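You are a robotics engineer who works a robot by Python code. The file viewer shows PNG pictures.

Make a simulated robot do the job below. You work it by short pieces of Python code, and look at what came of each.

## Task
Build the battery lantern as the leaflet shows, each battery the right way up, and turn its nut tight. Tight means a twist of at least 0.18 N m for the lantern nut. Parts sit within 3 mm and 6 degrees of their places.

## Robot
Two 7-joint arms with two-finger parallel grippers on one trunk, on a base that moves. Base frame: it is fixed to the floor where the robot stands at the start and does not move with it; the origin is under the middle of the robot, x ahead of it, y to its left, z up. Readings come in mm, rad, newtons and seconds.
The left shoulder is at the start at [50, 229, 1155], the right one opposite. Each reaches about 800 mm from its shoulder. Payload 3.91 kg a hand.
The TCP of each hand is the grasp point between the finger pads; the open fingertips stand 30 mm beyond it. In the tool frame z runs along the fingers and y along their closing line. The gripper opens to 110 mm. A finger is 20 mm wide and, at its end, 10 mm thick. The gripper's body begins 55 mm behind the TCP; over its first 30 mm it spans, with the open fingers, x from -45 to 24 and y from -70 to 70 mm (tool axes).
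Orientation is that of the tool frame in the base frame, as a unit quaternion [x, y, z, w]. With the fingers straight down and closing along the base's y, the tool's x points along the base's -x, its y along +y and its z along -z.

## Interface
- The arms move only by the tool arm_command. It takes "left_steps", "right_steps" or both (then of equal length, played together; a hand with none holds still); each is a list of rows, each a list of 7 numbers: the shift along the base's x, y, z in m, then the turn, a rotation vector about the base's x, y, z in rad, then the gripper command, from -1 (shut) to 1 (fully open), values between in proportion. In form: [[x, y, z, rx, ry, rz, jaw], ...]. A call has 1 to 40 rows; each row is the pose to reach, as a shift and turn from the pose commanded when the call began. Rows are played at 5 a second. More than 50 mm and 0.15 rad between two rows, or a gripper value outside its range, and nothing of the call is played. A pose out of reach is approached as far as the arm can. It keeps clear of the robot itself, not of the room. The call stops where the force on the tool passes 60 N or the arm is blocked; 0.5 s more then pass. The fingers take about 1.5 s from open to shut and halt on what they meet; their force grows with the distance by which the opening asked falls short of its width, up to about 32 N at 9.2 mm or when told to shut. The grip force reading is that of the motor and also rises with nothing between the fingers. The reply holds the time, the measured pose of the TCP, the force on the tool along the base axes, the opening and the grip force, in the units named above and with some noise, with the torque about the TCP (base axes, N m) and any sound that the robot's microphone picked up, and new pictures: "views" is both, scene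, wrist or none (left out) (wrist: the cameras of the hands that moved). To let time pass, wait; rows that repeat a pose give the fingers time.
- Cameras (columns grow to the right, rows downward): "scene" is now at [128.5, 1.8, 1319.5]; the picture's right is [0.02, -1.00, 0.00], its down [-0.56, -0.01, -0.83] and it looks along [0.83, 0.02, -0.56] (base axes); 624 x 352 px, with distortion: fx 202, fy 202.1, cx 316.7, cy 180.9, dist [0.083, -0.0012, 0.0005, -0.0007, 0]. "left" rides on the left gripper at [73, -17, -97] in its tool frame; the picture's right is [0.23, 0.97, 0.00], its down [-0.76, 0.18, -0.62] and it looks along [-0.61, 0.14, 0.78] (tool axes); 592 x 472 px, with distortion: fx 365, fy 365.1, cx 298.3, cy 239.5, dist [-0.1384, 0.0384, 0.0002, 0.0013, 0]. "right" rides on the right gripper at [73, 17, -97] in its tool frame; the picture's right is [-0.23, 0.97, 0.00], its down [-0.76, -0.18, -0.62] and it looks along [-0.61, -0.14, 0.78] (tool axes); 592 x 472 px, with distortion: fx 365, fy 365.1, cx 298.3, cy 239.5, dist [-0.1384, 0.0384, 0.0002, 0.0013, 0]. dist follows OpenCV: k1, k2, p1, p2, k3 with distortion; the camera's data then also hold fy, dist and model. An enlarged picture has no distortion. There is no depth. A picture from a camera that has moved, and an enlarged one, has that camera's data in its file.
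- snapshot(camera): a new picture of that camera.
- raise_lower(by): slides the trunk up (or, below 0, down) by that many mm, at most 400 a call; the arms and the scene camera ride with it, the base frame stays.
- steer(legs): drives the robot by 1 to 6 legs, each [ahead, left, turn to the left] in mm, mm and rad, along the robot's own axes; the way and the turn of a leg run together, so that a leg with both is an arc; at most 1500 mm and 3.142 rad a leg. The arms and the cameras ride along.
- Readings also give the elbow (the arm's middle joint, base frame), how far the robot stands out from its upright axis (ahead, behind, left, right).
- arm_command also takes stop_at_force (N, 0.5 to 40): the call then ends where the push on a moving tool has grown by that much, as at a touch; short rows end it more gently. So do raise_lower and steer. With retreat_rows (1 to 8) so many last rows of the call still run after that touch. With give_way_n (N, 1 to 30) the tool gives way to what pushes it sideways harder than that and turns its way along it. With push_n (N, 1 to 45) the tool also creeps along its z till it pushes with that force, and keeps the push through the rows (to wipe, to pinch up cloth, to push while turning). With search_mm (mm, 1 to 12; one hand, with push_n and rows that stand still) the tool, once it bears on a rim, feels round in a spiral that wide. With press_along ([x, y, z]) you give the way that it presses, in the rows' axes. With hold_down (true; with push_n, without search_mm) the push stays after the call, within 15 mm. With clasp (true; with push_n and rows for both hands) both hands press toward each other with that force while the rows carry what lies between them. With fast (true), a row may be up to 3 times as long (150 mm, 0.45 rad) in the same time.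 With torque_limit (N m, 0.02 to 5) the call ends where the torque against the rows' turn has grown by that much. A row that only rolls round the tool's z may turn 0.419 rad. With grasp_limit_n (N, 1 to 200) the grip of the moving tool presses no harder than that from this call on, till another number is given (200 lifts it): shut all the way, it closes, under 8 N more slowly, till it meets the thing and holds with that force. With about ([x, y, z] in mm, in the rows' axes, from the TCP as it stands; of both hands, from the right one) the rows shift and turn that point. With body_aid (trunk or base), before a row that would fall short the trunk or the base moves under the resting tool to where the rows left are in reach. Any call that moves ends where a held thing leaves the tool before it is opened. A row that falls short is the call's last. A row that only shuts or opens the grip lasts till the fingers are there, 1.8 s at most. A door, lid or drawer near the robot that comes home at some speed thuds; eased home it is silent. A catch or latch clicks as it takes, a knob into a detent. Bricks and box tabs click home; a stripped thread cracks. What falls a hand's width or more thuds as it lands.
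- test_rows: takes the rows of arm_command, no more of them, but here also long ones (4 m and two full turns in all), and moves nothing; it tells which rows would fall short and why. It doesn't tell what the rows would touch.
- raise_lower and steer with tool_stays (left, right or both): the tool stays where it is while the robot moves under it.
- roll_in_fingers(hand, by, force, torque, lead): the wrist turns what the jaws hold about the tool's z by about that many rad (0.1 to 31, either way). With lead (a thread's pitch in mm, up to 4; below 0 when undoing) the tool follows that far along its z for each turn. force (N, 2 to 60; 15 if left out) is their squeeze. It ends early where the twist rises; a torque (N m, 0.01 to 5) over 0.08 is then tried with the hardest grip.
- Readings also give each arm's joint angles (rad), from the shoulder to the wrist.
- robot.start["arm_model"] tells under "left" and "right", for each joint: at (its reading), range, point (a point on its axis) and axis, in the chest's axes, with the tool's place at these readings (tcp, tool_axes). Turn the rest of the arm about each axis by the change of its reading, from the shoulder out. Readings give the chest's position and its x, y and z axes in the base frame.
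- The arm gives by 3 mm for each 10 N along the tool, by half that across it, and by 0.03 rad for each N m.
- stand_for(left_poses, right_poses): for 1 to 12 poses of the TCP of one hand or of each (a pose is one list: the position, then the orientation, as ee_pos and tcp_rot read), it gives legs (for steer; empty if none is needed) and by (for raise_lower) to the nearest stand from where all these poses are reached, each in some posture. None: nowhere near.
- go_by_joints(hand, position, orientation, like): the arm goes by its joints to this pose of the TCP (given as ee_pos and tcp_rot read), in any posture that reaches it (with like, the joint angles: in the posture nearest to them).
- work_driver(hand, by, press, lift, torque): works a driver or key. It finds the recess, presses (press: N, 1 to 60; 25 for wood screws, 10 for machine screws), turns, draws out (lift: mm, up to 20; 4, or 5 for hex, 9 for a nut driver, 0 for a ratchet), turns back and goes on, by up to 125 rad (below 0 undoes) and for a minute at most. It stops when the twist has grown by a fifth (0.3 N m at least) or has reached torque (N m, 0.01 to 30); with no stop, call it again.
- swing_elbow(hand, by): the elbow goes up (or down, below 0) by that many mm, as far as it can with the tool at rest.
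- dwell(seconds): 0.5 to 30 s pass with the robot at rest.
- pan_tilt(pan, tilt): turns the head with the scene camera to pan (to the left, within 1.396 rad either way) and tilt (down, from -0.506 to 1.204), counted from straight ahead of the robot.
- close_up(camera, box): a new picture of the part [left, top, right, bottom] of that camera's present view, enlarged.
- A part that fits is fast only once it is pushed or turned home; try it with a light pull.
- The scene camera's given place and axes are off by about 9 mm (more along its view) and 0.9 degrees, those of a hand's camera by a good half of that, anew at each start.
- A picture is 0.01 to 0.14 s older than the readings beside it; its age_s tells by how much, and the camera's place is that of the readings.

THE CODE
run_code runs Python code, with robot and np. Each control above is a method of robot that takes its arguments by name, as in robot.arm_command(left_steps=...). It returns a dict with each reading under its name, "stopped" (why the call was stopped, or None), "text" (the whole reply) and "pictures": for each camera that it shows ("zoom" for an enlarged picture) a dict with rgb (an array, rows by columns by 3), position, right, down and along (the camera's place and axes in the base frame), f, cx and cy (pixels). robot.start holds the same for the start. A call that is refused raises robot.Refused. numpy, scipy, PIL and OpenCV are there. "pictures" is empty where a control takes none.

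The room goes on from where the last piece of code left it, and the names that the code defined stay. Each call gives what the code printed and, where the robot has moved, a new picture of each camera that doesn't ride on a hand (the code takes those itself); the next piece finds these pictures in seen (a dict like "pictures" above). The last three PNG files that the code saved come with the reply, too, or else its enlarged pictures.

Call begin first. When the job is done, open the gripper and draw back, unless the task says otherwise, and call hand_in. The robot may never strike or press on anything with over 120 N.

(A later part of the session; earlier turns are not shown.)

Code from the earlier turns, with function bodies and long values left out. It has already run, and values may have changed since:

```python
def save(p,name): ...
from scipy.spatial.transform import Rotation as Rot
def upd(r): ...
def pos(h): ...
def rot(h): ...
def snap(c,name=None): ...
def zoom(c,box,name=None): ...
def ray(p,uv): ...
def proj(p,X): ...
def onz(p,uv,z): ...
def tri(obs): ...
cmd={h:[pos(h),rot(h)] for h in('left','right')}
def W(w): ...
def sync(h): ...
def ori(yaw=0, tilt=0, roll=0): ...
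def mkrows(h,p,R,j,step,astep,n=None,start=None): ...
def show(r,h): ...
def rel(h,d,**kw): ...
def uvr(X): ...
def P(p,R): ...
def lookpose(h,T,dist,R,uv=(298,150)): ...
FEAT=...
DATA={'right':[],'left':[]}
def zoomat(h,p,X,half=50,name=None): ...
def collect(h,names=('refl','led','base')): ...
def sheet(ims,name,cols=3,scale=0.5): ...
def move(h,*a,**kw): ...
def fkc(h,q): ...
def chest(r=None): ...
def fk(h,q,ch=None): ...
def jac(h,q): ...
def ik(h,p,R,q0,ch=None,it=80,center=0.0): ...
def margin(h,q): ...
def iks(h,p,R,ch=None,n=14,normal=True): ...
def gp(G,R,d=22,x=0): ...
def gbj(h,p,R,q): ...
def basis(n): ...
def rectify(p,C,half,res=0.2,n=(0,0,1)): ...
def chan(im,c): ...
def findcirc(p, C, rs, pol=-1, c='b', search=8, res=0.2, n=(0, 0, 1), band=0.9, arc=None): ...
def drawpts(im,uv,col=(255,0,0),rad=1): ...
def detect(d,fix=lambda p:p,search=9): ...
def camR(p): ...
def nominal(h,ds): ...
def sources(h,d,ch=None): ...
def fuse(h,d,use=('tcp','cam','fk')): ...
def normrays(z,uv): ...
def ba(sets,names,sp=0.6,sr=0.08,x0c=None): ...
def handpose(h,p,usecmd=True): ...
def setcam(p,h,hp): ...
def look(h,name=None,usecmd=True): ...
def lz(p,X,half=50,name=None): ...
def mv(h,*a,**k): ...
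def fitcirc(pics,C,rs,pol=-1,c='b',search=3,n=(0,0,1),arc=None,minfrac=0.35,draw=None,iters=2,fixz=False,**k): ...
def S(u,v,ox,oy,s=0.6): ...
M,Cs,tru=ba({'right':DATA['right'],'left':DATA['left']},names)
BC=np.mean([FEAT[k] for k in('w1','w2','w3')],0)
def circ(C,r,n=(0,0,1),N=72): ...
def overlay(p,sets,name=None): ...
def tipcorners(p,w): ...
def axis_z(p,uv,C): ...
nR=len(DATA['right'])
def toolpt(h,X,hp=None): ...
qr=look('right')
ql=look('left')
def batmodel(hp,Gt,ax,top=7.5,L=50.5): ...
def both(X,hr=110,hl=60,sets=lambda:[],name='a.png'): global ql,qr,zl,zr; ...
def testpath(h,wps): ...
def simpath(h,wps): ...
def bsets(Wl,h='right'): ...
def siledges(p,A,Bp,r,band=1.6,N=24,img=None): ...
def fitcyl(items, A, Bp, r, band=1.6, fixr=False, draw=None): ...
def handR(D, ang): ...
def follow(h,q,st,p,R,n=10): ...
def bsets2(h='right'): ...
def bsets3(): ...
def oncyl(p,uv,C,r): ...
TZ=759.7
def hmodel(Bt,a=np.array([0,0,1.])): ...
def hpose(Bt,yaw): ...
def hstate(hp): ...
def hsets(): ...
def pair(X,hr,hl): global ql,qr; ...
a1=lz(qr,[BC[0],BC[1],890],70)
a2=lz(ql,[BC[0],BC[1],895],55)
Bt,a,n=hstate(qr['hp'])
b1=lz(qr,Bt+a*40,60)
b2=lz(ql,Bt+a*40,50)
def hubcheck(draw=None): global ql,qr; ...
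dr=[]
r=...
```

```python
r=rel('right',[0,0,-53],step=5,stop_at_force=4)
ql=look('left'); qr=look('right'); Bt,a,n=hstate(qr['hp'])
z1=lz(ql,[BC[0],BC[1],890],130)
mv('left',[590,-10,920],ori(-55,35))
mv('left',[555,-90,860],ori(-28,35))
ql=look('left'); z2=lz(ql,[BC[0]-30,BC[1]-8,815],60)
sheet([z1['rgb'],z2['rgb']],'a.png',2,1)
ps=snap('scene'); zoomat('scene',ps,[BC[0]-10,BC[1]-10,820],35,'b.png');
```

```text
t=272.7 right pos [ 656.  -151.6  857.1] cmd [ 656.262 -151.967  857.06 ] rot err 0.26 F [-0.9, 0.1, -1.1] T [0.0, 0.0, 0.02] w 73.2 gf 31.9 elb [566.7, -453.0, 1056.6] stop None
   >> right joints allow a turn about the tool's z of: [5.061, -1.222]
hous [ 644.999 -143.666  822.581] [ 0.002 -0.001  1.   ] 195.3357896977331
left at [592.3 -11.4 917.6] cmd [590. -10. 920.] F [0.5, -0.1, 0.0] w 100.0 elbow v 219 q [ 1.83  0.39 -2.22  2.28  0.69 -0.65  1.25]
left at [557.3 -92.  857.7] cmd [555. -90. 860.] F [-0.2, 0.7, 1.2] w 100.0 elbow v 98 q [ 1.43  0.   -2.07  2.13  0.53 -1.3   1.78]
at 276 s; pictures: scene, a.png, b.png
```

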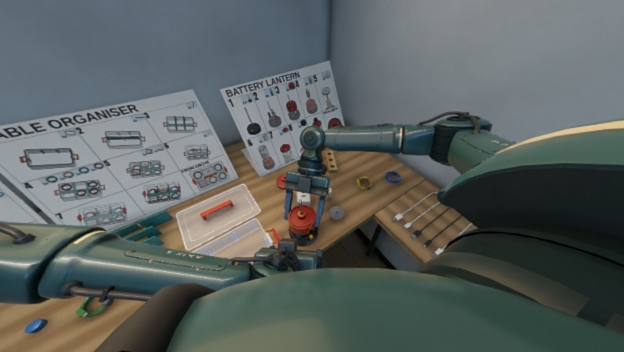

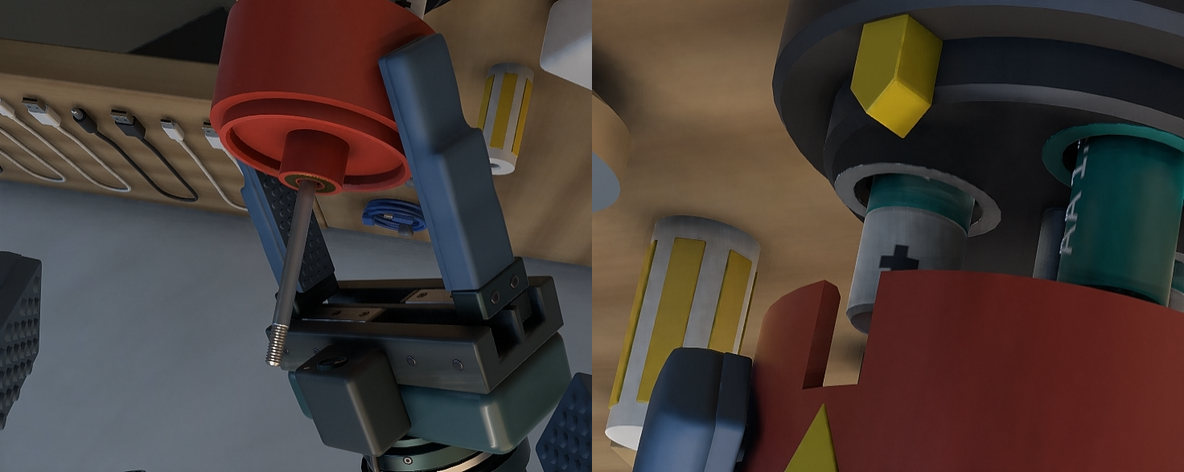

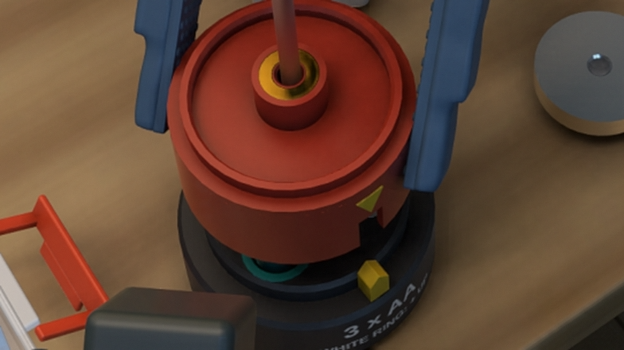

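```python
for uv in [(233,280),(288,272),(231,404)]: print('notch',oncyl(z2,uv,BC,37))
for rk in(37,38,39):
    print(rk,[(oncyl(z2,uv,BC,rk)[0][2].round(1),round(oncyl(z2,uv,BC,rk)[1],1)) for uv in [(271,24),(316,14),(298,77)]])
r=rel('right',[0,0,-17],step=3,stop_at_force=3)
ql=look('left'); qr=look('right'); Bt,a,n=hstate(qr['hp']); z2=lz(ql,[BC[0]-30,BC[1]-8,808],50,'a.png')
zoomat('scene',ps,[BC[0]-25,BC[1]-10,810],25,'b.png');
```

```text
notch (array([ 610.398, -157.14 ,  821.468]), np.float64(-158.45349921482546))
notch (array([ 608.205, -148.924,  821.374]), np.float64(-171.6508512477189))
notch (array([ 609.129, -153.334,  837.269]), np.float64(-164.66939177957934))
37 [(np.float64(786.3), np.float64(-153.5)), (np.float64(787.0), np.float64(-166.1)), (np.float64(795.5), np.float64(-164.8))]
38 [(np.float64(787.3), np.float64(-155.9)), (np.float64(787.8), np.float64(-167.6)), (np.float64(796.2), np.float64(-166.3))]
39 [(np.float64(788.3), np.float64(-158.0)), (np.float64(788.5), np.float64(-168.9)), (np.float64(796.9), np.float64(-167.7))]
t=277.7 right pos [ 655.6 -152.3  838.2] cmd [ 656.262 -151.967  840.06 ] rot err 0.13 F [-0.5, -0.5, -1.1] T [0.01, -0.03, 0.02] w 73.2 gf 31.9 elb [564.3, -446.6, 1049.5] stop None
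   >> right joints allow a turn about the tool's z of: [4.887, -1.222]
hous [ 645.387 -144.096  804.599] [ 0.002 -0.001  1.   ] 195.32443501684193
at 278 s; pictures: scene, a.png, b.png
```

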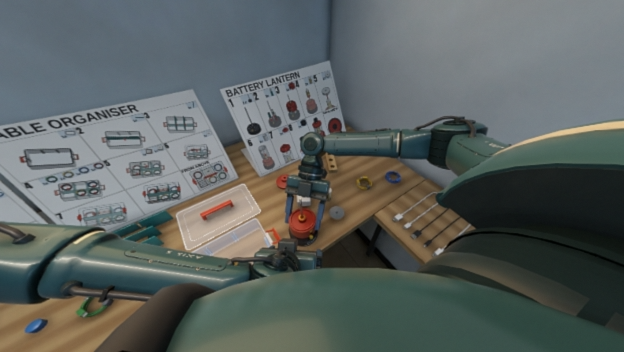

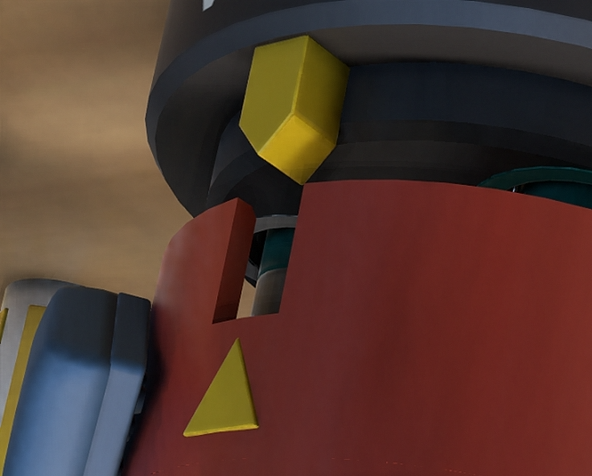

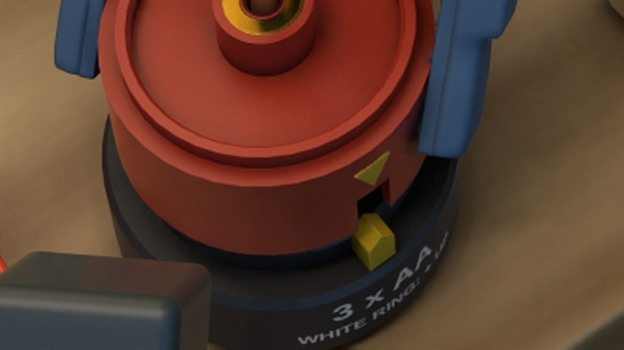

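```python
r=rel('right',[0,0,-19],step=2,stop_at_force=4)
r=upd(robot.dwell(seconds=0.6)); show(r,'right')
ql=look('left'); qr=look('right',usecmd=False); Bt,a,n=hstate(qr['hp']); z2=lz(ql,[BC[0]-20,BC[1]-5,800],70,'a.png')
zoomat('scene',ps,[BC[0]-15,BC[1]-5,800],30,'b.png');
```

```text
t=280.4 right pos [ 655.1 -151.9  823.7] cmd [ 655.1 -151.9  823.7] rot err 0.0 F [0.0, -0.3, 0.4] T [0.03, 0.03, -0.01] w 73.2 gf 31.4 elb [563.4, -449.3, 1046.0] stop stopped in row 10 (right hand): the force on the tool changed by as much as was asked; the commanded pose now lies on the row's line, as far along as the tool got
   >> right joints allow a turn about the tool's z of: [4.887, -1.222] | stopped in row 10 (right hand): the force on the tool changed by as much as was asked; the commanded pose now lies on the row's line, as far along as the tool got
t=281.0 right pos [ 655.1 -151.9  823.7] cmd [ 655.1 -151.9  823.7] rot err 0.16 F [0.8, -0.3, 0.6] T [0.02, 0.01, 0.0] w 73.2 gf 32.1 elb [563.4, -449.3, 1046.0] stop None
hous [ 644.299 -144.484  789.155] [0.003 0.    1.   ] 195.34360741920327
at 281 s; pictures: scene, a.png, b.png
```

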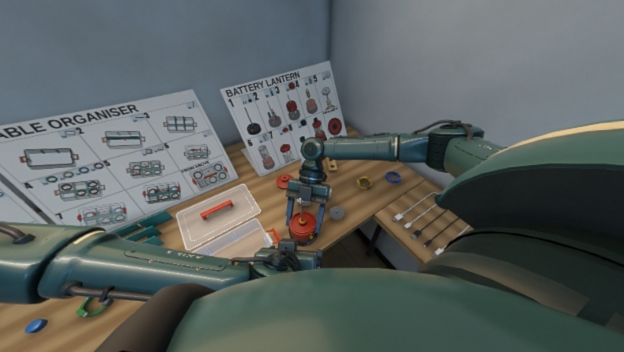

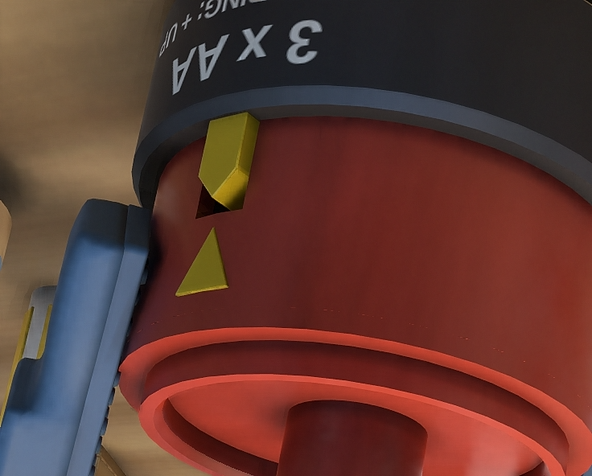

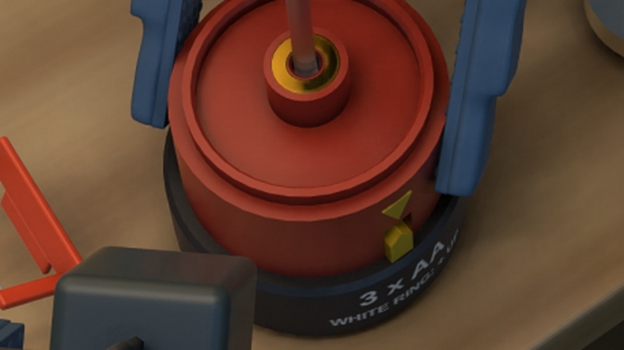

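```python
r=move('right',w=92,hold=2,quiet=True)
Rn=cmd['right'][1]
mv('right',cmd['right'][0]+Rn.apply([0,0,-85]),step=15,stop_at_force=8)
mv('right',[735,-225,905],ori(125,30),w=42)
RV=ori(40,0); LED=FEAT['led'].copy()
mv('right',[LED[0],LED[1],890],RV)
mv('left',[585,-50,930],ori(-55,35))
mv('right',[LED[0],LED[1],LED[2]+45],RV)
both(LED-[0,0,15],80,50,lambda:[circ(LED,11),circ([LED[0],LED[1],TZ],11)])
```

```text
right at [ 700.9 -186.9  887.3] cmd [ 700.326 -186.047  887.053] F [-0.3, -0.7, -0.5] w 92.3 elbow v -556 q [ 1.05  0.83 -1.26  1.47  1.96 -1.6  -1.78]
right at [ 737.5 -225.2  903.9] cmd [ 735. -225.  905.] F [1.0, -0.1, 1.2] w 41.3 elbow v -586 q [ 1.11  0.98 -1.26  1.58  1.85 -1.45 -1.51]
right at [ 732.1 -262.9  890.1] cmd [ 733.141 -262.077  890.   ] F [0.1, 0.7, 0.6] w 41.3 elbow v -593 q [ 1.17  1.03 -1.37  1.85  1.34 -1.48  0.26]
left at [586.9 -50.6 928.8] cmd [585. -50. 930.] F [0.3, -0.3, -0.1] w 100.0 elbow v 184 q [ 1.78  0.28 -2.11  2.23  0.77 -0.74  1.24]
right at [ 733.9 -262.5  849.2] cmd [ 733.141 -262.077  850.539] F [1.0, 0.0, -0.3] w 41.3 elbow v -589 q [ 1.09  1.   -1.4   1.8   1.27 -1.4   0.25]
at 293 s; pictures: scene, a.png
```

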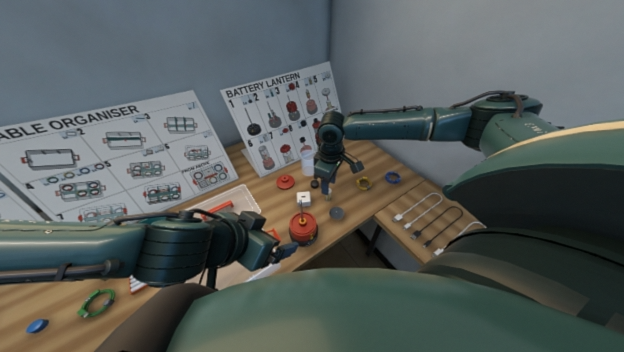

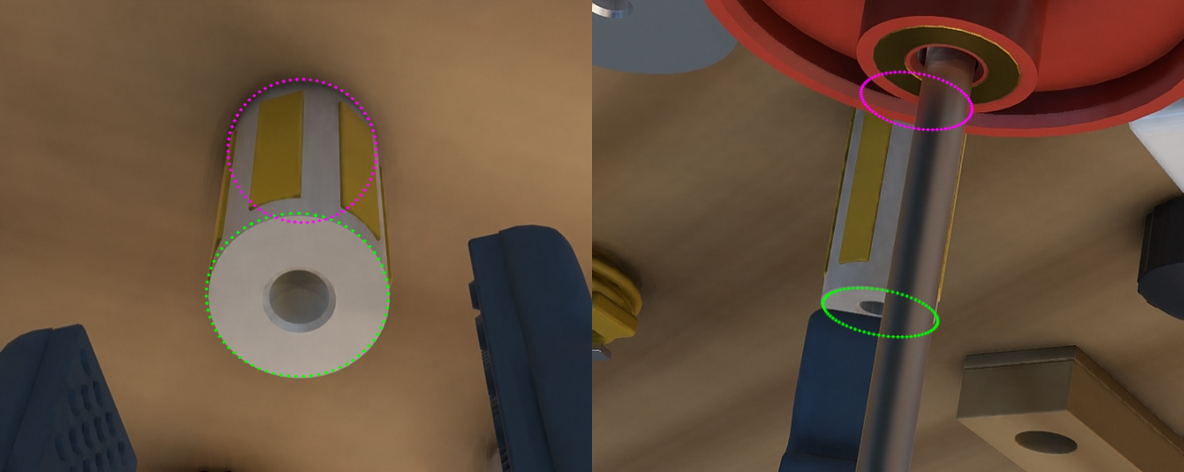

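```python
r=mv('right',[LED[0],LED[1],LED[2]+10],RV,step=10,stop_at_force=6)
assert not r['stopped']
r=move('right',w=0,hold=1,grasp_limit_n=20)
q=look('right'); PB_t=toolpt('right',[LED[0],LED[1],TZ],q['hp']); PA_t=q['hp'][1].inv().apply([0,0,1]); print(PB_t,PA_t)
mv('right',[LED[0],LED[1],1000],RV)
mv('left',[590,-35,965],ori(-55,42))
mv('right',[BC[0],BC[1],940+55.8],RV,step=20)
def pstate(hp=None):
    P_,R=hp or qr['hp']; Bt=P_+R.apply(PB_t); a=R.apply(PA_t); print('part',Bt,a); return Bt,a
RODPTS=np.array([[BC[0],BC[1],z] for z in np.arange(840,931,2)])
def lsets():
    Bt,a=pstate(); return [circ(Bt,11,a),circ(Bt+45.8*a,11,a),RODPTS]
both([BC[0],BC[1],945],110,80,lsets)
```

```text
right at [ 733.8 -261.8  815.6] cmd [ 733.141 -262.077  815.539] F [0.0, -0.9, -0.3] w 41.3 elbow v -584 q [ 1.04  0.97 -1.42  1.74  1.22 -1.33  0.24]
t=296.4 right pos [ 733.8 -261.9  815.6] cmd [ 733.141 -262.077  815.539] rot err 0.32 F [-0.3, -0.2, -0.9] T [0.01, -0.01, -0.01] w 21.2 gf 18.3 elb [547.4, -486.8, 1085.3] stop None
   >> right joints allow a turn about the tool's z of: [2.793, -3.316]
[ 0.319  0.308 56.002] [-0.004  0.002 -1.   ]
right at [ 735.  -263.3 1000.1] cmd [ 733.141 -262.077 1000.   ] F [-0.7, -0.3, -0.2] w 21.2 elbow v -598 q [ 1.36  1.05 -1.27  1.9   1.51 -1.71  0.28]
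left at [592.9 -37.5 962.8] cmd [590. -35. 965.] F [-0.2, -0.4, 0.1] w 100.0 elbow v 225 q [ 1.8   0.43 -2.07  2.32  0.68 -0.71  1.25]
right at [ 646.1 -144.7  996. ] cmd [ 644.813 -143.552  995.8  ] F [-0.3, 0.4, -0.2] w 21.2 elbow v -545 q [ 1.35  0.78 -1.31  2.15  1.5  -1.74  0.8 ]
part [ 645.504 -144.263  939.342] [0.    0.003 1.   ]
part [ 645.504 -144.263  939.342] [0.    0.003 1.   ]
at 301 s; pictures: scene, a.png
```

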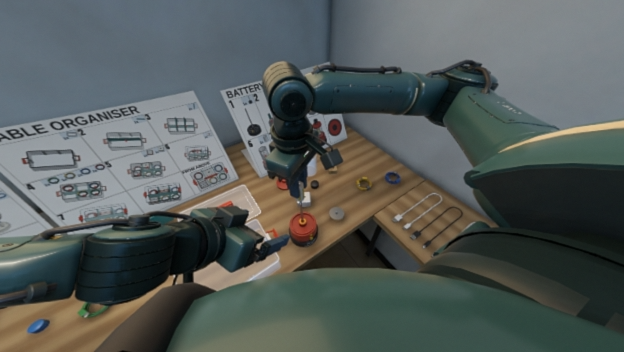

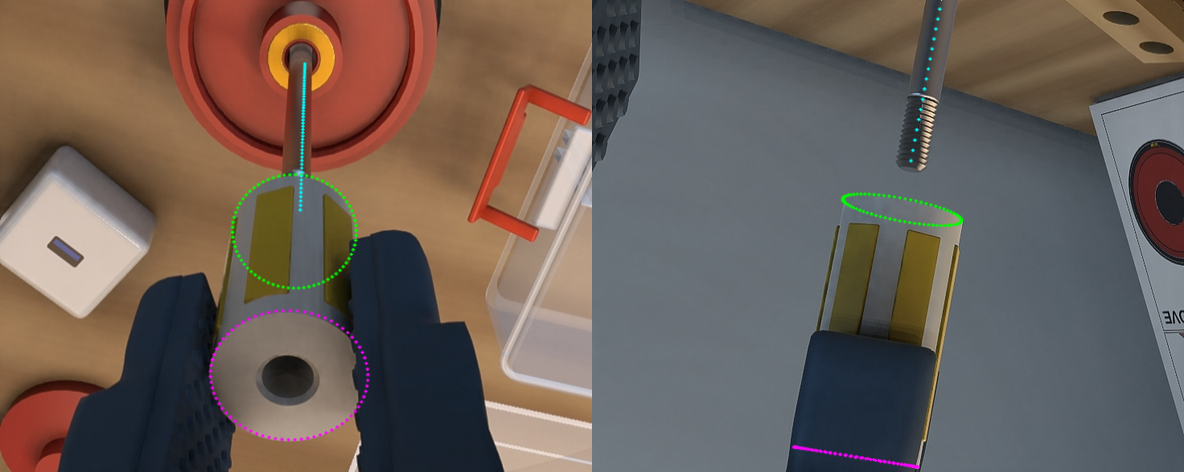

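```python
def rodfit(z0=862,z1=908,tr=(0,1),draw=None,C=None):
    C=BC if C is None else C
    a1=lz(qr,[C[0],C[1],(z0+z1)/2],50); a2=lz(ql,[C[0],C[1],(z0+z1)/2+10],65)
    rA,rB,_=fitcyl([(a1,*tr),(a2,0,1)],[C[0],C[1],z0],[C[0],C[1],z1],3.0,band=2,draw=draw,fixr=True); return rA,rB
dr=[]; rA,rB=rodfit(draw=dr)
Bt,a=pstate()
b1=lz(qr,Bt+a*10,55); b2=lz(ql,Bt+a*5,50)
hA,hB,_=fitcyl([(b1,0.1,0.9),(b2,0.1,0.9)],Bt+a*0.5,Bt+a*5,11,band=1.0,draw=dr)
print('offset model',rB[:2]-Bt[:2],'meas',rB[:2]-(hA+hB)[:2]/2)
sheet(dr,'a.png',2,0.8)
```

```text
cyl [ 645.54 -144.39  862.  ] [ 645.55 -144.31  908.  ] r 2.96 rms 0.05 dir [0.    0.002 1.   ]
part [ 645.504 -144.263  939.342] [0.    0.003 1.   ]
  cyl [ 645.13 -144.37  939.84] [ 646.43 -143.81  944.34] r 10.39 rms 0.24 dir [0.276 0.119 0.954]
offset model [ 0.048 -0.049] meas [-0.226 -0.22 ]
at 301 s; pictures: a.png
```

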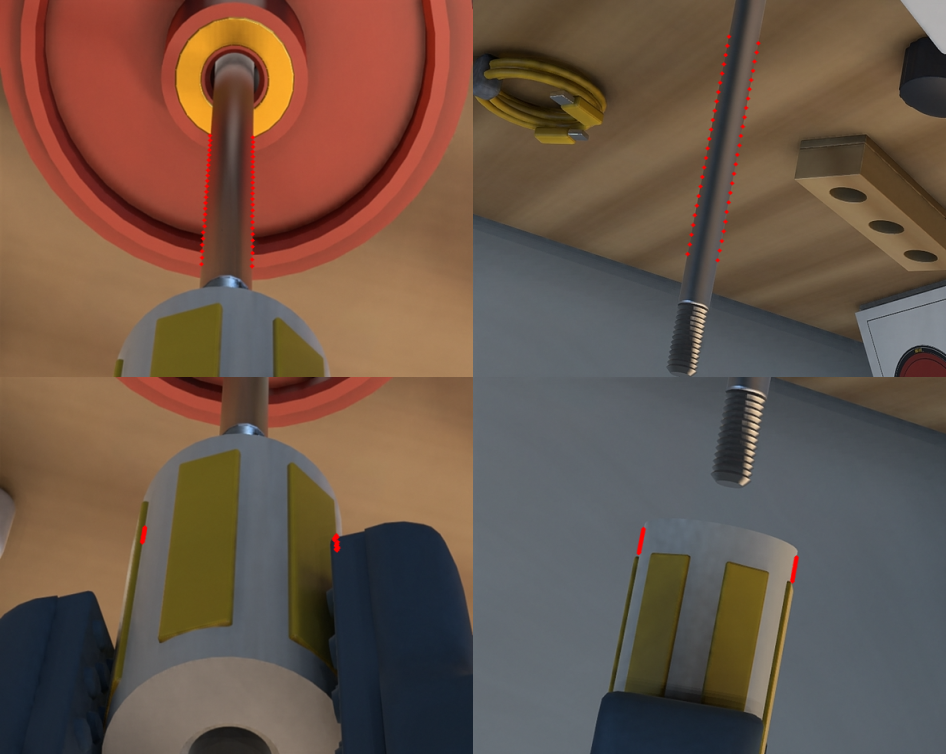

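```python
r=rel('right',[0,0,-30],step=2.5,stop_at_force=3)
if not r['stopped']: r=rel('right',[0,0,-66],step=5,stop_at_force=4)
if not r['stopped']: r=rel('right',[0,0,-11],step=2,stop_at_force=3)
qr=look('right'); Bt,a=pstate()
both([BC[0],BC[1],Bt[2]+20],110,90,lsets)
```

```text
t=304.2 right pos [ 645.9 -144.1  965.2] cmd [ 644.813 -143.552  965.8  ] rot err 0.29 F [-0.1, 0.3, 0.2] T [0.0, -0.03, -0.02] w 21.2 gf 17.9 elb [599.9, -440.1, 1118.9] stop None
   >> right joints allow a turn about the tool's z of: [2.269, -3.665]
t=307.4 right pos [ 645.6 -143.3  898.6] cmd [ 644.813 -143.552  899.8  ] rot err 0.18 F [-0.3, -0.3, 0.5] T [0.03, 0.01, 0.03] w 21.2 gf 18.3 elb [590.6, -441.2, 1091.3] stop None
   >> right joints allow a turn about the tool's z of: [2.269, -3.84]
t=309.2 right pos [ 646.2 -143.8  893. ] cmd [ 646.2 -143.8  893. ] rot err 0.0 F [-0.3, -0.4, 1.2] T [0.01, -0.01, -0.03] w 21.2 gf 18.3 elb [588.8, -440.8, 1087.2] stop stopped in row 6 (right hand): the force on the tool changed by as much as was asked; the commanded pose now lies on the row's line, as far along as the tool got
   >> right joints allow a turn about the tool's z of: [2.443, -3.84] | stopped in row 6 (right hand): the force on the tool changed by as much as was asked; the commanded pose now lies on the row's line, as far along as the tool got
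part [ 645.87  -143.709  836.263] [0.    0.001 1.   ]
part [ 645.87  -143.709  836.263] [0.    0.001 1.   ]
part [ 645.87  -143.709  836.263] [0.    0.001 1.   ]
at 309 s; pictures: scene, a.png
```

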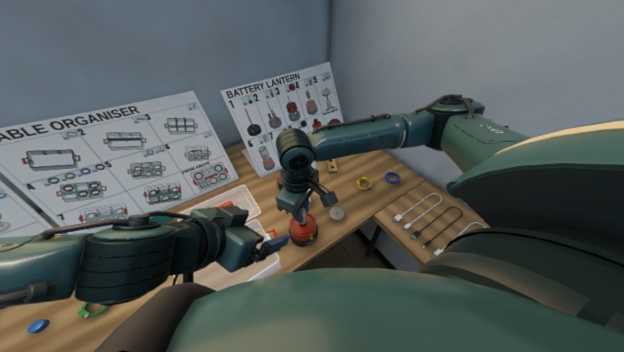

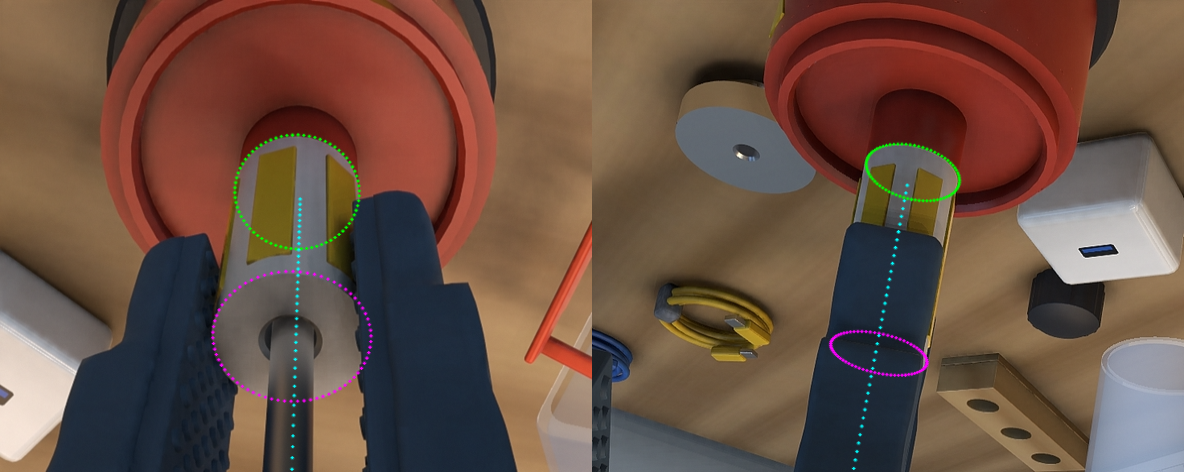

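```python
r=move('right',w=40,hold=2,quiet=True)
mv('right',cmd['right'][0]+[0,0,85],step=20,stop_at_force=8)
RF=FEAT['refl'].copy()
mv('right',[RF[0],RF[1],960],RV,w=64)
mv('right',[RF[0],RF[1],RF[2]+45],RV)
qr=look('right'); ql=look('left'); zr=lz(qr,RF,90)
zl=lz(ql,[BC[0],BC[1],860],90)
sheet([overlay(zr,[circ(RF,23),circ(RF-[0,0,8],23)]),zl['rgb']],'a.png',2,1)
d=DATA['left'][10]; z=setcam(d['z']['refl'],'left',tru[nR+10]); overlay(z,[circ(RF,23),circ(RF-[0,0,8],23),circ([RF[0],RF[1],TZ],11)],'b.png');
```

```text
right at [ 645.1 -144.2  977.4] cmd [ 646.2 -143.8  978. ] F [-0.1, 0.4, 0.1] w 40.3 elbow v -547 q [ 1.3   0.79 -1.31  2.16  1.44 -1.73  0.79]
right at [ 660.4 -258.7  958.4] cmd [ 662.197 -259.342  960.   ] F [-0.2, 0.3, -0.9] w 64.0 elbow v -614 q [ 1.2   1.17 -1.26  2.19  1.44 -1.63  0.45]
right at [ 661.3 -260.   819.3] cmd [ 662.197 -259.342  822.598] F [0.9, -0.3, 0.4] w 64.0 elbow v -601 q [ 0.95  1.09 -1.43  2.02  1.13 -1.33  0.42]
at 317 s; pictures: scene, a.png, b.png
```

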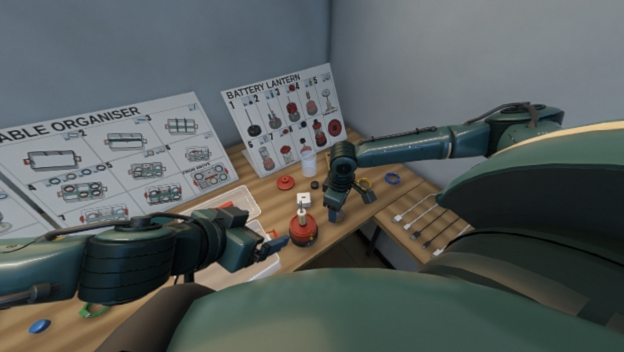

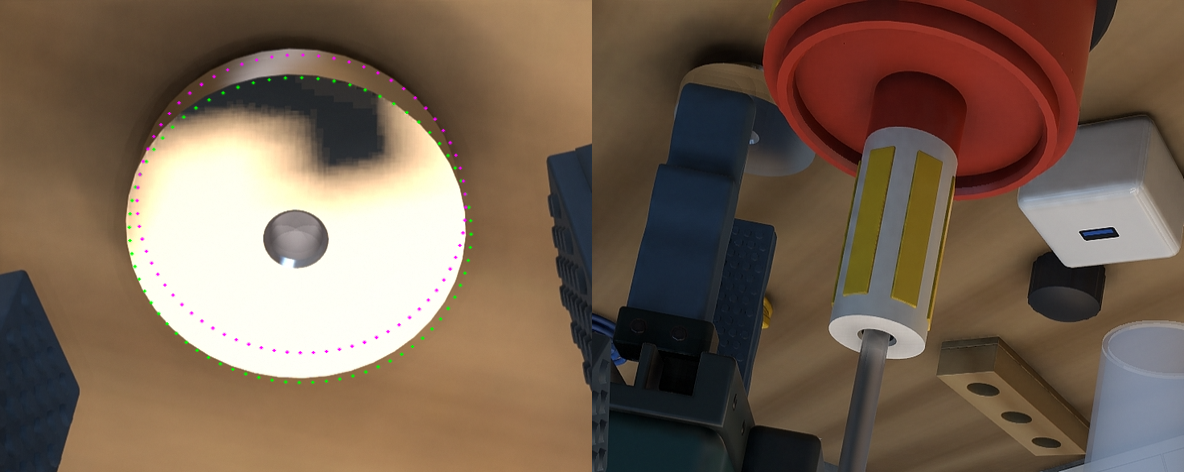

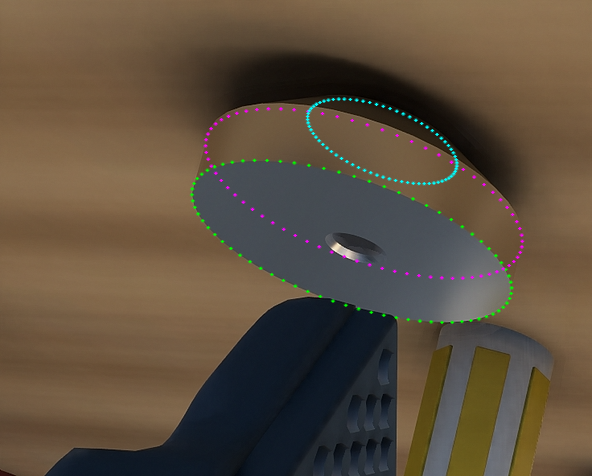

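```python
def resync(h,k=0.7):
    p=snap(h); P_,R=handpose(h,p,False); d=P_-cmd[h][0]; cmd[h][0]=cmd[h][0]+k*d
    rv=(R*cmd[h][1].inv()).as_rotvec(); cmd[h][1]=Rot.from_rotvec(0.5*k*rv)*cmd[h][1]; print('resync',h,d,np.degrees(rv))
resync('right')
r=mv('right',[RF[0],RF[1],RF[2]+18],RV,step=8,stop_at_force=6)
assert not r['stopped']
r=move('right',w=0,hold=1,grasp_limit_n=22)
q=look('right'); PB_t=toolpt('right',[RF[0],RF[1],TZ],q['hp']); PA_t=q['hp'][1].inv().apply([0,0,1]); print(PB_t,PA_t)
mv('right',[RF[0],RF[1],980],RV)
mv('right',[BC[0]+0.3,BC[1]-0.3,940+36],RV,step=20)
def rsets():
    Bt,a=pstate(); return [circ(Bt,12,a),circ(Bt+17.9*a,23,a),circ(Bt+9*a,23,a),RODPTS]
both([BC[0],BC[1],945],120,80,rsets)
```

```text
resync right [-0.943 -0.937 -2.976] [-0.16   0.072 -0.399]
right at [ 662.1 -259.2  796.9] cmd [ 662.197 -259.342  795.598] F [0.4, -0.2, -0.4] w 64.0 elbow v -598 q [ 0.92  1.06 -1.45  1.96  1.09 -1.29  0.42]
t=320.3 right pos [ 662.1 -259.2  796.9] cmd [ 662.197 -259.342  795.598] rot err 0.26 F [-0.3, -0.5, 0.2] T [0.0, 0.0, 0.01] w 44.5 gf 19.9 elb [522.2, -506.3, 1083.5] stop None
   >> right joints allow a turn about the tool's z of: [2.618, -3.491]
[ 0.292 -0.451 36.337] [ 0.004 -0.    -1.   ]
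right at [ 661.  -258.9  979.7] cmd [ 662.197 -259.342  980.   ] F [0.0, -0.6, -0.8] w 44.5 elbow v -611 q [ 1.23  1.16 -1.23  2.19  1.48 -1.68  0.45]
right at [ 645.5 -142.7  976.5] cmd [ 645.113 -143.852  976.   ] F [-0.6, -0.2, -0.1] w 44.5 elbow v -545 q [ 1.27  0.78 -1.29  2.15  1.43 -1.74  0.79]
part [ 645.095 -143.685  940.142] [-0.003 -0.006  1.   ]
part [ 645.095 -143.685  940.142] [-0.003 -0.006  1.   ]
at 324 s; pictures: scene, a.png
```

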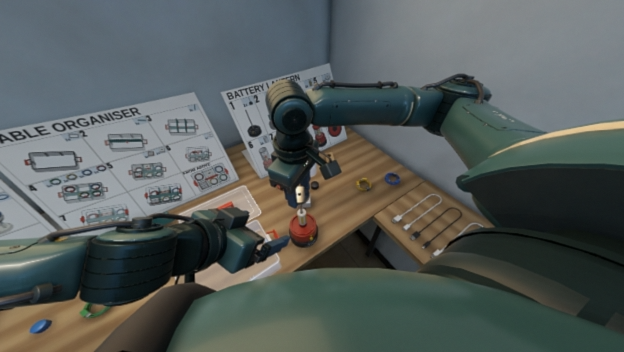

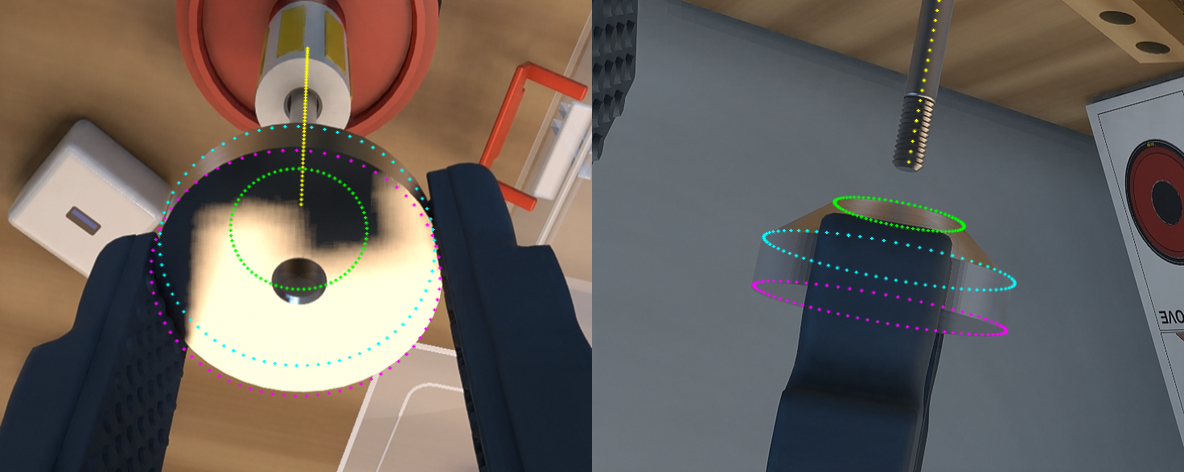

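```python
PB_t[1]=0
r=rel('right',[0.35,-0.55,-4],hold=1,quiet=True)
r=rel('right',[0,0,-26],step=2,stop_at_force=3)
if not r['stopped']: r=rel('right',[0,0,-22],step=4,stop_at_force=3)
if not r['stopped']: r=rel('right',[0,0,-10],step=2,stop_at_force=3)
qr=look('right'); Bt,a=pstate()
both([BC[0],BC[1],Bt[2]+10],120,90,rsets)
```

```text
t=327.6 right pos [ 644.5 -143.4  946.9] cmd [ 645.463 -144.402  946.   ] rot err 0.2 F [-0.7, 0.2, 0.7] T [-0.01, 0.01, 0.04] w 44.5 gf 20.3 elb [595.9, -436.8, 1109.0] stop None
   >> right joints allow a turn about the tool's z of: [2.269, -3.665]
t=329.2 right pos [ 645.8 -144.   925.2] cmd [ 645.463 -144.402  924.   ] rot err 0.2 F [0.2, -0.2, -0.7] T [0.01, 0.02, 0.02] w 44.5 gf 19.9 elb [591.0, -439.2, 1096.9] stop None
   >> right joints allow a turn about the tool's z of: [2.269, -3.665]
t=330.8 right pos [ 645.  -143.3  919. ] cmd [ 645.  -143.3  919. ] rot err 0.0 F [0.2, -0.8, 0.4] T [0.0, -0.01, 0.0] w 44.5 gf 20.2 elb [591.2, -439.0, 1095.6] stop stopped in row 5 (right hand): the force on the tool changed by as much as was asked; the commanded pose now lies on the row's line, as far along as the tool got
   >> right joints allow a turn about the tool's z of: [2.269, -3.84] | stopped in row 5 (right hand): the force on the tool changed by as much as was asked; the commanded pose now lies on the row's line, as far along as the tool got
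part [ 644.92  -143.453  882.26 ] [-0.003 -0.007  1.   ]
part [ 644.92  -143.453  882.26 ] [-0.003 -0.007  1.   ]
part [ 644.92  -143.453  882.26 ] [-0.003 -0.007  1.   ]
at 331 s; pictures: scene, a.png
```

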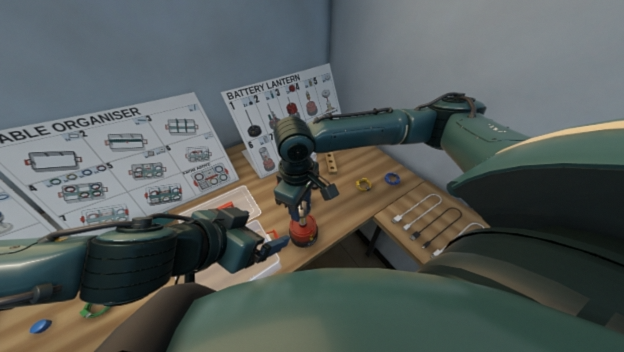

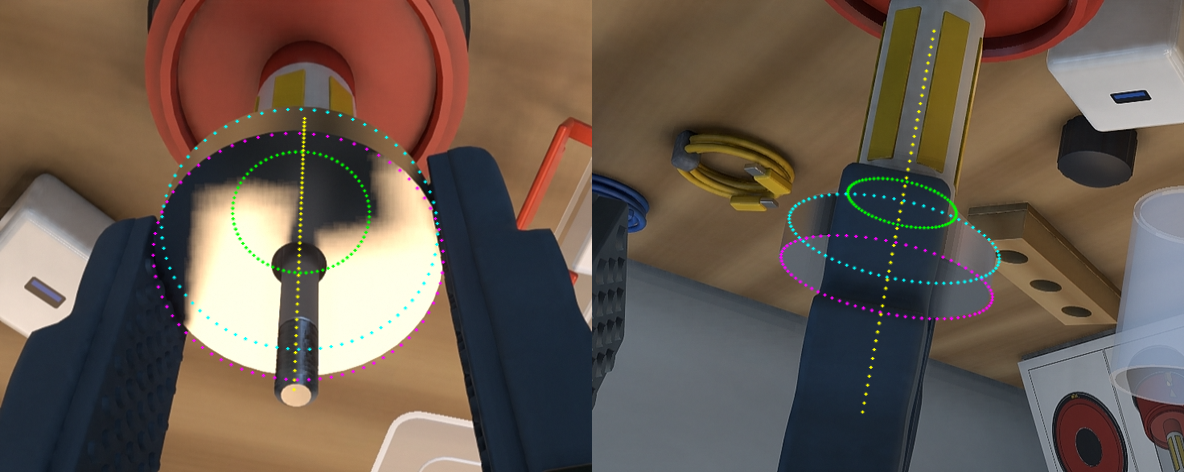

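```python
r=move('right',w=62,hold=2,quiet=True)
mv('right',cmd['right'][0]+[0,0,60],step=20,stop_at_force=8); resync('right')
GL=np.array([883.85,-253.6,TZ]); RG=ori(13,0)
mv('right',[GL[0]-20,GL[1],950],RG,w=78)
mv('right',[GL[0],GL[1],885],RG); resync('right',0.4)
qr=look('right'); zr=lz(qr,GL+[0,0,55],150)
def gmodel(Bt,a=np.array([0,0,1.])): return [circ(Bt,29,a),circ(Bt+79.5*a,29,a)]
overlay(zr,gmodel(GL),'a.png'); zoomat('scene',ps,GL+[0,0,120],60,'b.png');
```

```text
right at [ 645.  -142.4  979.2] cmd [ 645.  -143.3  979. ] F [0.2, 0.0, -0.2] w 62.1 elbow v -541 q [ 1.26  0.78 -1.28  2.15  1.43 -1.75  0.79]
resync right [ 0.08  1.01 -0.44] [0.029 0.018 0.025]
right at [ 864.3 -254.1  951. ] cmd [ 863.85 -253.6   950.  ] F [0.8, -1.1, 0.3] w 78.5 elbow v -531 q [ 1.31  0.71 -1.25  1.24  1.34 -1.64  0.41]
right at [ 885.3 -254.1  883. ] cmd [ 883.85 -253.6   885.  ] F [-0.9, 0.1, -0.7] w 78.5 elbow v -504 q [ 1.22  0.61 -1.27  1.03  1.28 -1.5   0.31]
resync right [ 0.511 -0.29  -2.528] [0.013 0.061 0.259]
at 338 s; pictures: scene, a.png, b.png
```

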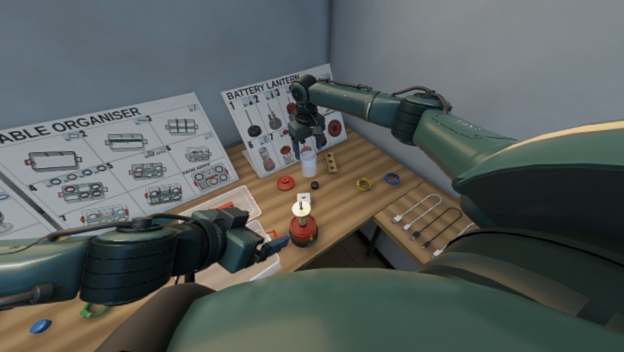

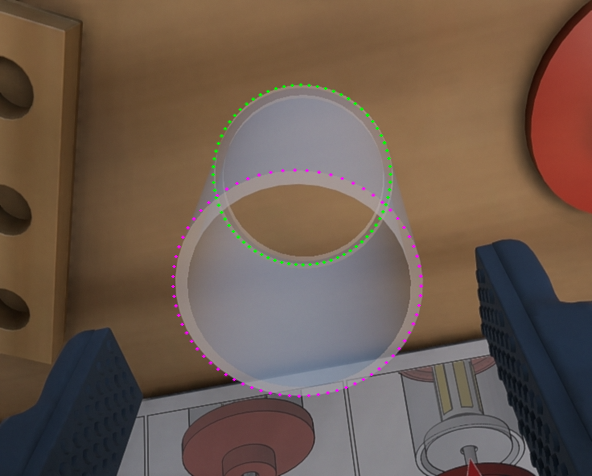

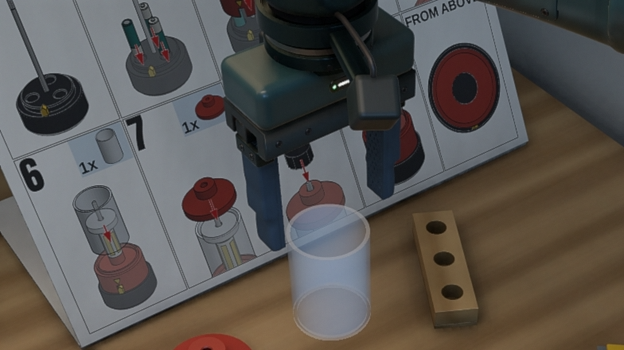

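```python
r=mv('right',[GL[0],GL[1],843],RG,step=8,stop_at_force=5)
assert not r['stopped']
r=move('right',w=0,hold=1,grasp_limit_n=16)
q=look('right'); PB_t=toolpt('right',GL,q['hp']); PA_t=q['hp'][1].inv().apply([0,0,1]); print(PB_t,PA_t); PB_t[1]=0
r=rel('right',[0,0,20],step=10,stop_at_force=8,quiet=True)
mv('right',[800,-230,1025],RV)
mv('right',[BC[0]+0.2,BC[1]-0.2,938+PB_t[2]],RV,step=20)
def gsets():
    Bt,a=pstate(); return gmodel(Bt,a)+[circ([BC[0],BC[1],900],23),RODPTS]
both([BC[0],BC[1],950],170,130,gsets)
```

```text
right at [ 886.2 -255.   844. ] cmd [ 883.85 -253.6   843.  ] F [1.0, -0.9, -0.3] w 78.5 elbow v -494 q [ 1.18  0.58 -1.31  0.96  1.28 -1.41  0.28]
t=342.1 right pos [ 886.2 -255.1  844. ] cmd [ 883.85 -253.6   843.  ] rot err 0.24 F [0.0, 0.9, -0.3] T [0.01, -0.01, -0.04] w 56.7 gf 15.3 elb [616.6, -381.3, 1088.4] stop None
   >> right joints allow a turn about the tool's z of: [2.793, -3.316]
[ 1.992  1.671 83.177] [-0.    -0.001 -1.   ]
right at [ 798.2 -230.9 1026.5] cmd [ 800. -230. 1025.] F [-0.5, 0.6, -0.9] w 56.2 elbow v -555 q [ 1.4   0.82 -1.22  1.59  1.46 -1.8   0.2 ]
right at [ 645.7 -145.9 1021.6] cmd [ 645.013 -143.752 1021.177] F [0.4, 0.4, 0.1] w 56.2 elbow v -544 q [ 1.4   0.78 -1.28  2.15  1.56 -1.78  0.81]
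part [ 643.002 -146.163  937.847] [ 0.006 -0.001  1.   ]
part [ 643.002 -146.163  937.847] [ 0.006 -0.001  1.   ]
at 348 s; pictures: scene, a.png
```

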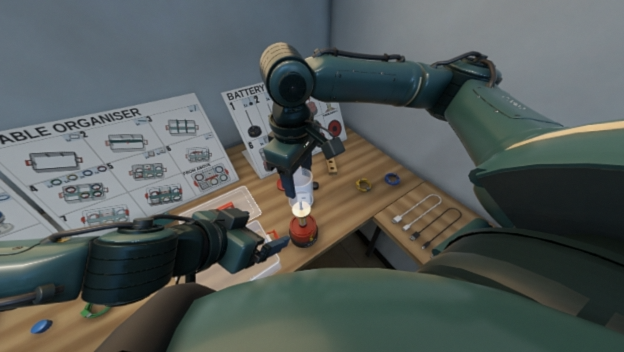

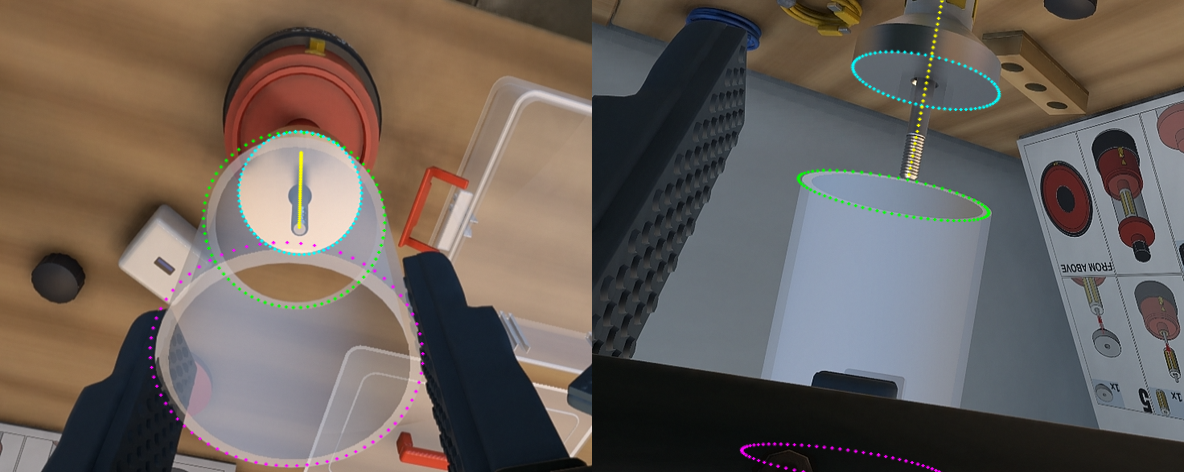

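```python
def globefit(draw=None,tl=(0.05,0.55)):
    Bt,a=pstate()
    g1=lz(qr,Bt+a*35,150); g2=lz(ql,Bt+a*25,90)
    A_,B_,_=fitcyl([(g1,0.03,0.4),(g2,*tl)],Bt,Bt+80*a,29,band=1.5,draw=draw)
    f=findcirc(g1,Bt+79.5*a,[26.3,26.6],0,'br',search=3); print('top inner',f['C'],f['r'],f['frac'])
    if draw is not None: draw.append(drawpts(g1['rgb'].copy(),f['uv']))
    return A_,B_
dr=[]; gA,gB=globefit(dr)
f=findcirc(zr,[BC[0],BC[1],900.2],[23],0,'l',search=3); print('refl R',f['C'],f['r'])
f=findcirc(zl,[BC[0],BC[1],900.2],[23],0,'l',search=3); print('refl L',f['C'],f['r'])
sheet(dr,'a.png',3,0.75)
```

```text
part [ 643.002 -146.163  937.847] [ 0.006 -0.001  1.   ]
  cyl [ 643.69 -145.25  937.84] [ 644.14 -145.3  1017.84] r 28.86 rms 0.04 dir [ 0.006 -0.001  1.   ]
top inner [ 644.061 -145.309 1017.346] 25.7877465020369 0.85
refl R [ 644.392 -143.793  900.2  ] 22.79684731831588
refl L [ 644.266 -143.776  900.2  ] 22.857139965596552
at 348 s; pictures: a.png
```

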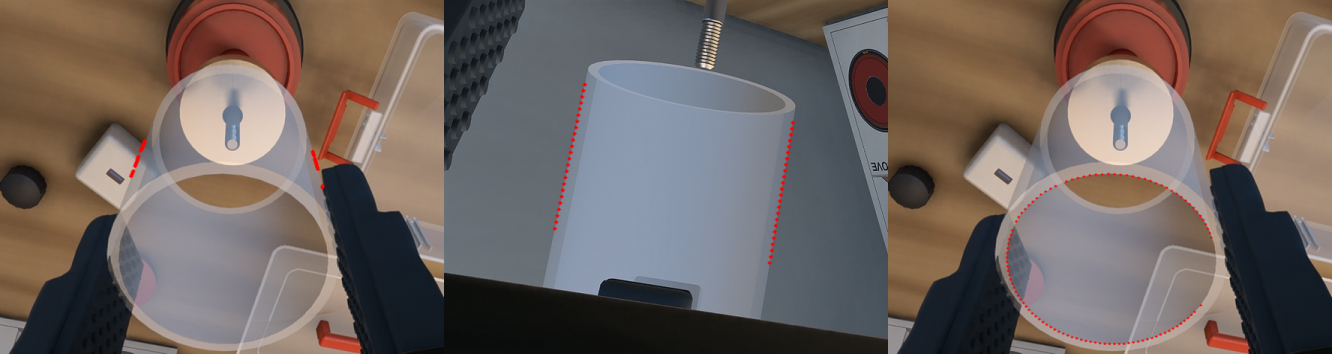

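```python
PB_t=toolpt('right',gA,qr['hp'])
r=rel('right',[1.0,1.5,-5],hold=1,quiet=True)
r=rel('right',[0,0,-99],step=5,stop_at_force=3)
mv('left',[590,-35,900],ori(-55,40))
both([BC[0],BC[1],850],130,110,gsets)
dr=[]; gA,gB=globefit(dr,(0.05,0.6))
rimC,rr=fitcirc([zr,zl],[BC[0],BC[1],828],np.arange(32.4,33.3,.3),0,'r',search=2,draw=dr,band=0.7,minfrac=0.2)
sheet(dr,'b.png',3,0.75)
```

```text
t=352.6 right pos [ 645.2 -142.   918.4] cmd [ 646.013 -142.252  917.177] rot err 0.34 F [0.0, 0.0, -0.1] T [-0.02, 0.0, 0.0] w 56.2 gf 15.4 elb [594.2, -440.9, 1104.4] stop None
   >> right joints allow a turn about the tool's z of: [2.269, -3.84]
left at [591.5 -38.7 898.7] cmd [590. -35. 900.] F [-0.1, -0.7, 1.1] w 100.0 elbow v 213 q [ 1.6   0.38 -2.14  2.22  0.49 -0.74  1.26]
part [ 645.27  -142.577  834.585] [ 0.006 -0.001  1.   ]
part [ 645.27  -142.577  834.585] [ 0.006 -0.001  1.   ]
part [ 645.27  -142.577  834.585] [ 0.006 -0.001  1.   ]
  cyl [ 646.46 -142.4   834.58] [ 646.04 -142.02  914.58] r 28.94 rms 0.15 dir [-0.005  0.005  1.   ]
top inner [ 646.603 -140.821  914.084] 26.87412437913157 0.38333333333333336
  C [ 645.26 -142.8   827.76] r 32.88 rms 0.33 views [[-0.8, -0.4], [0.1, 0.3]]
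at 354 s; pictures: scene, a.png, b.png
```

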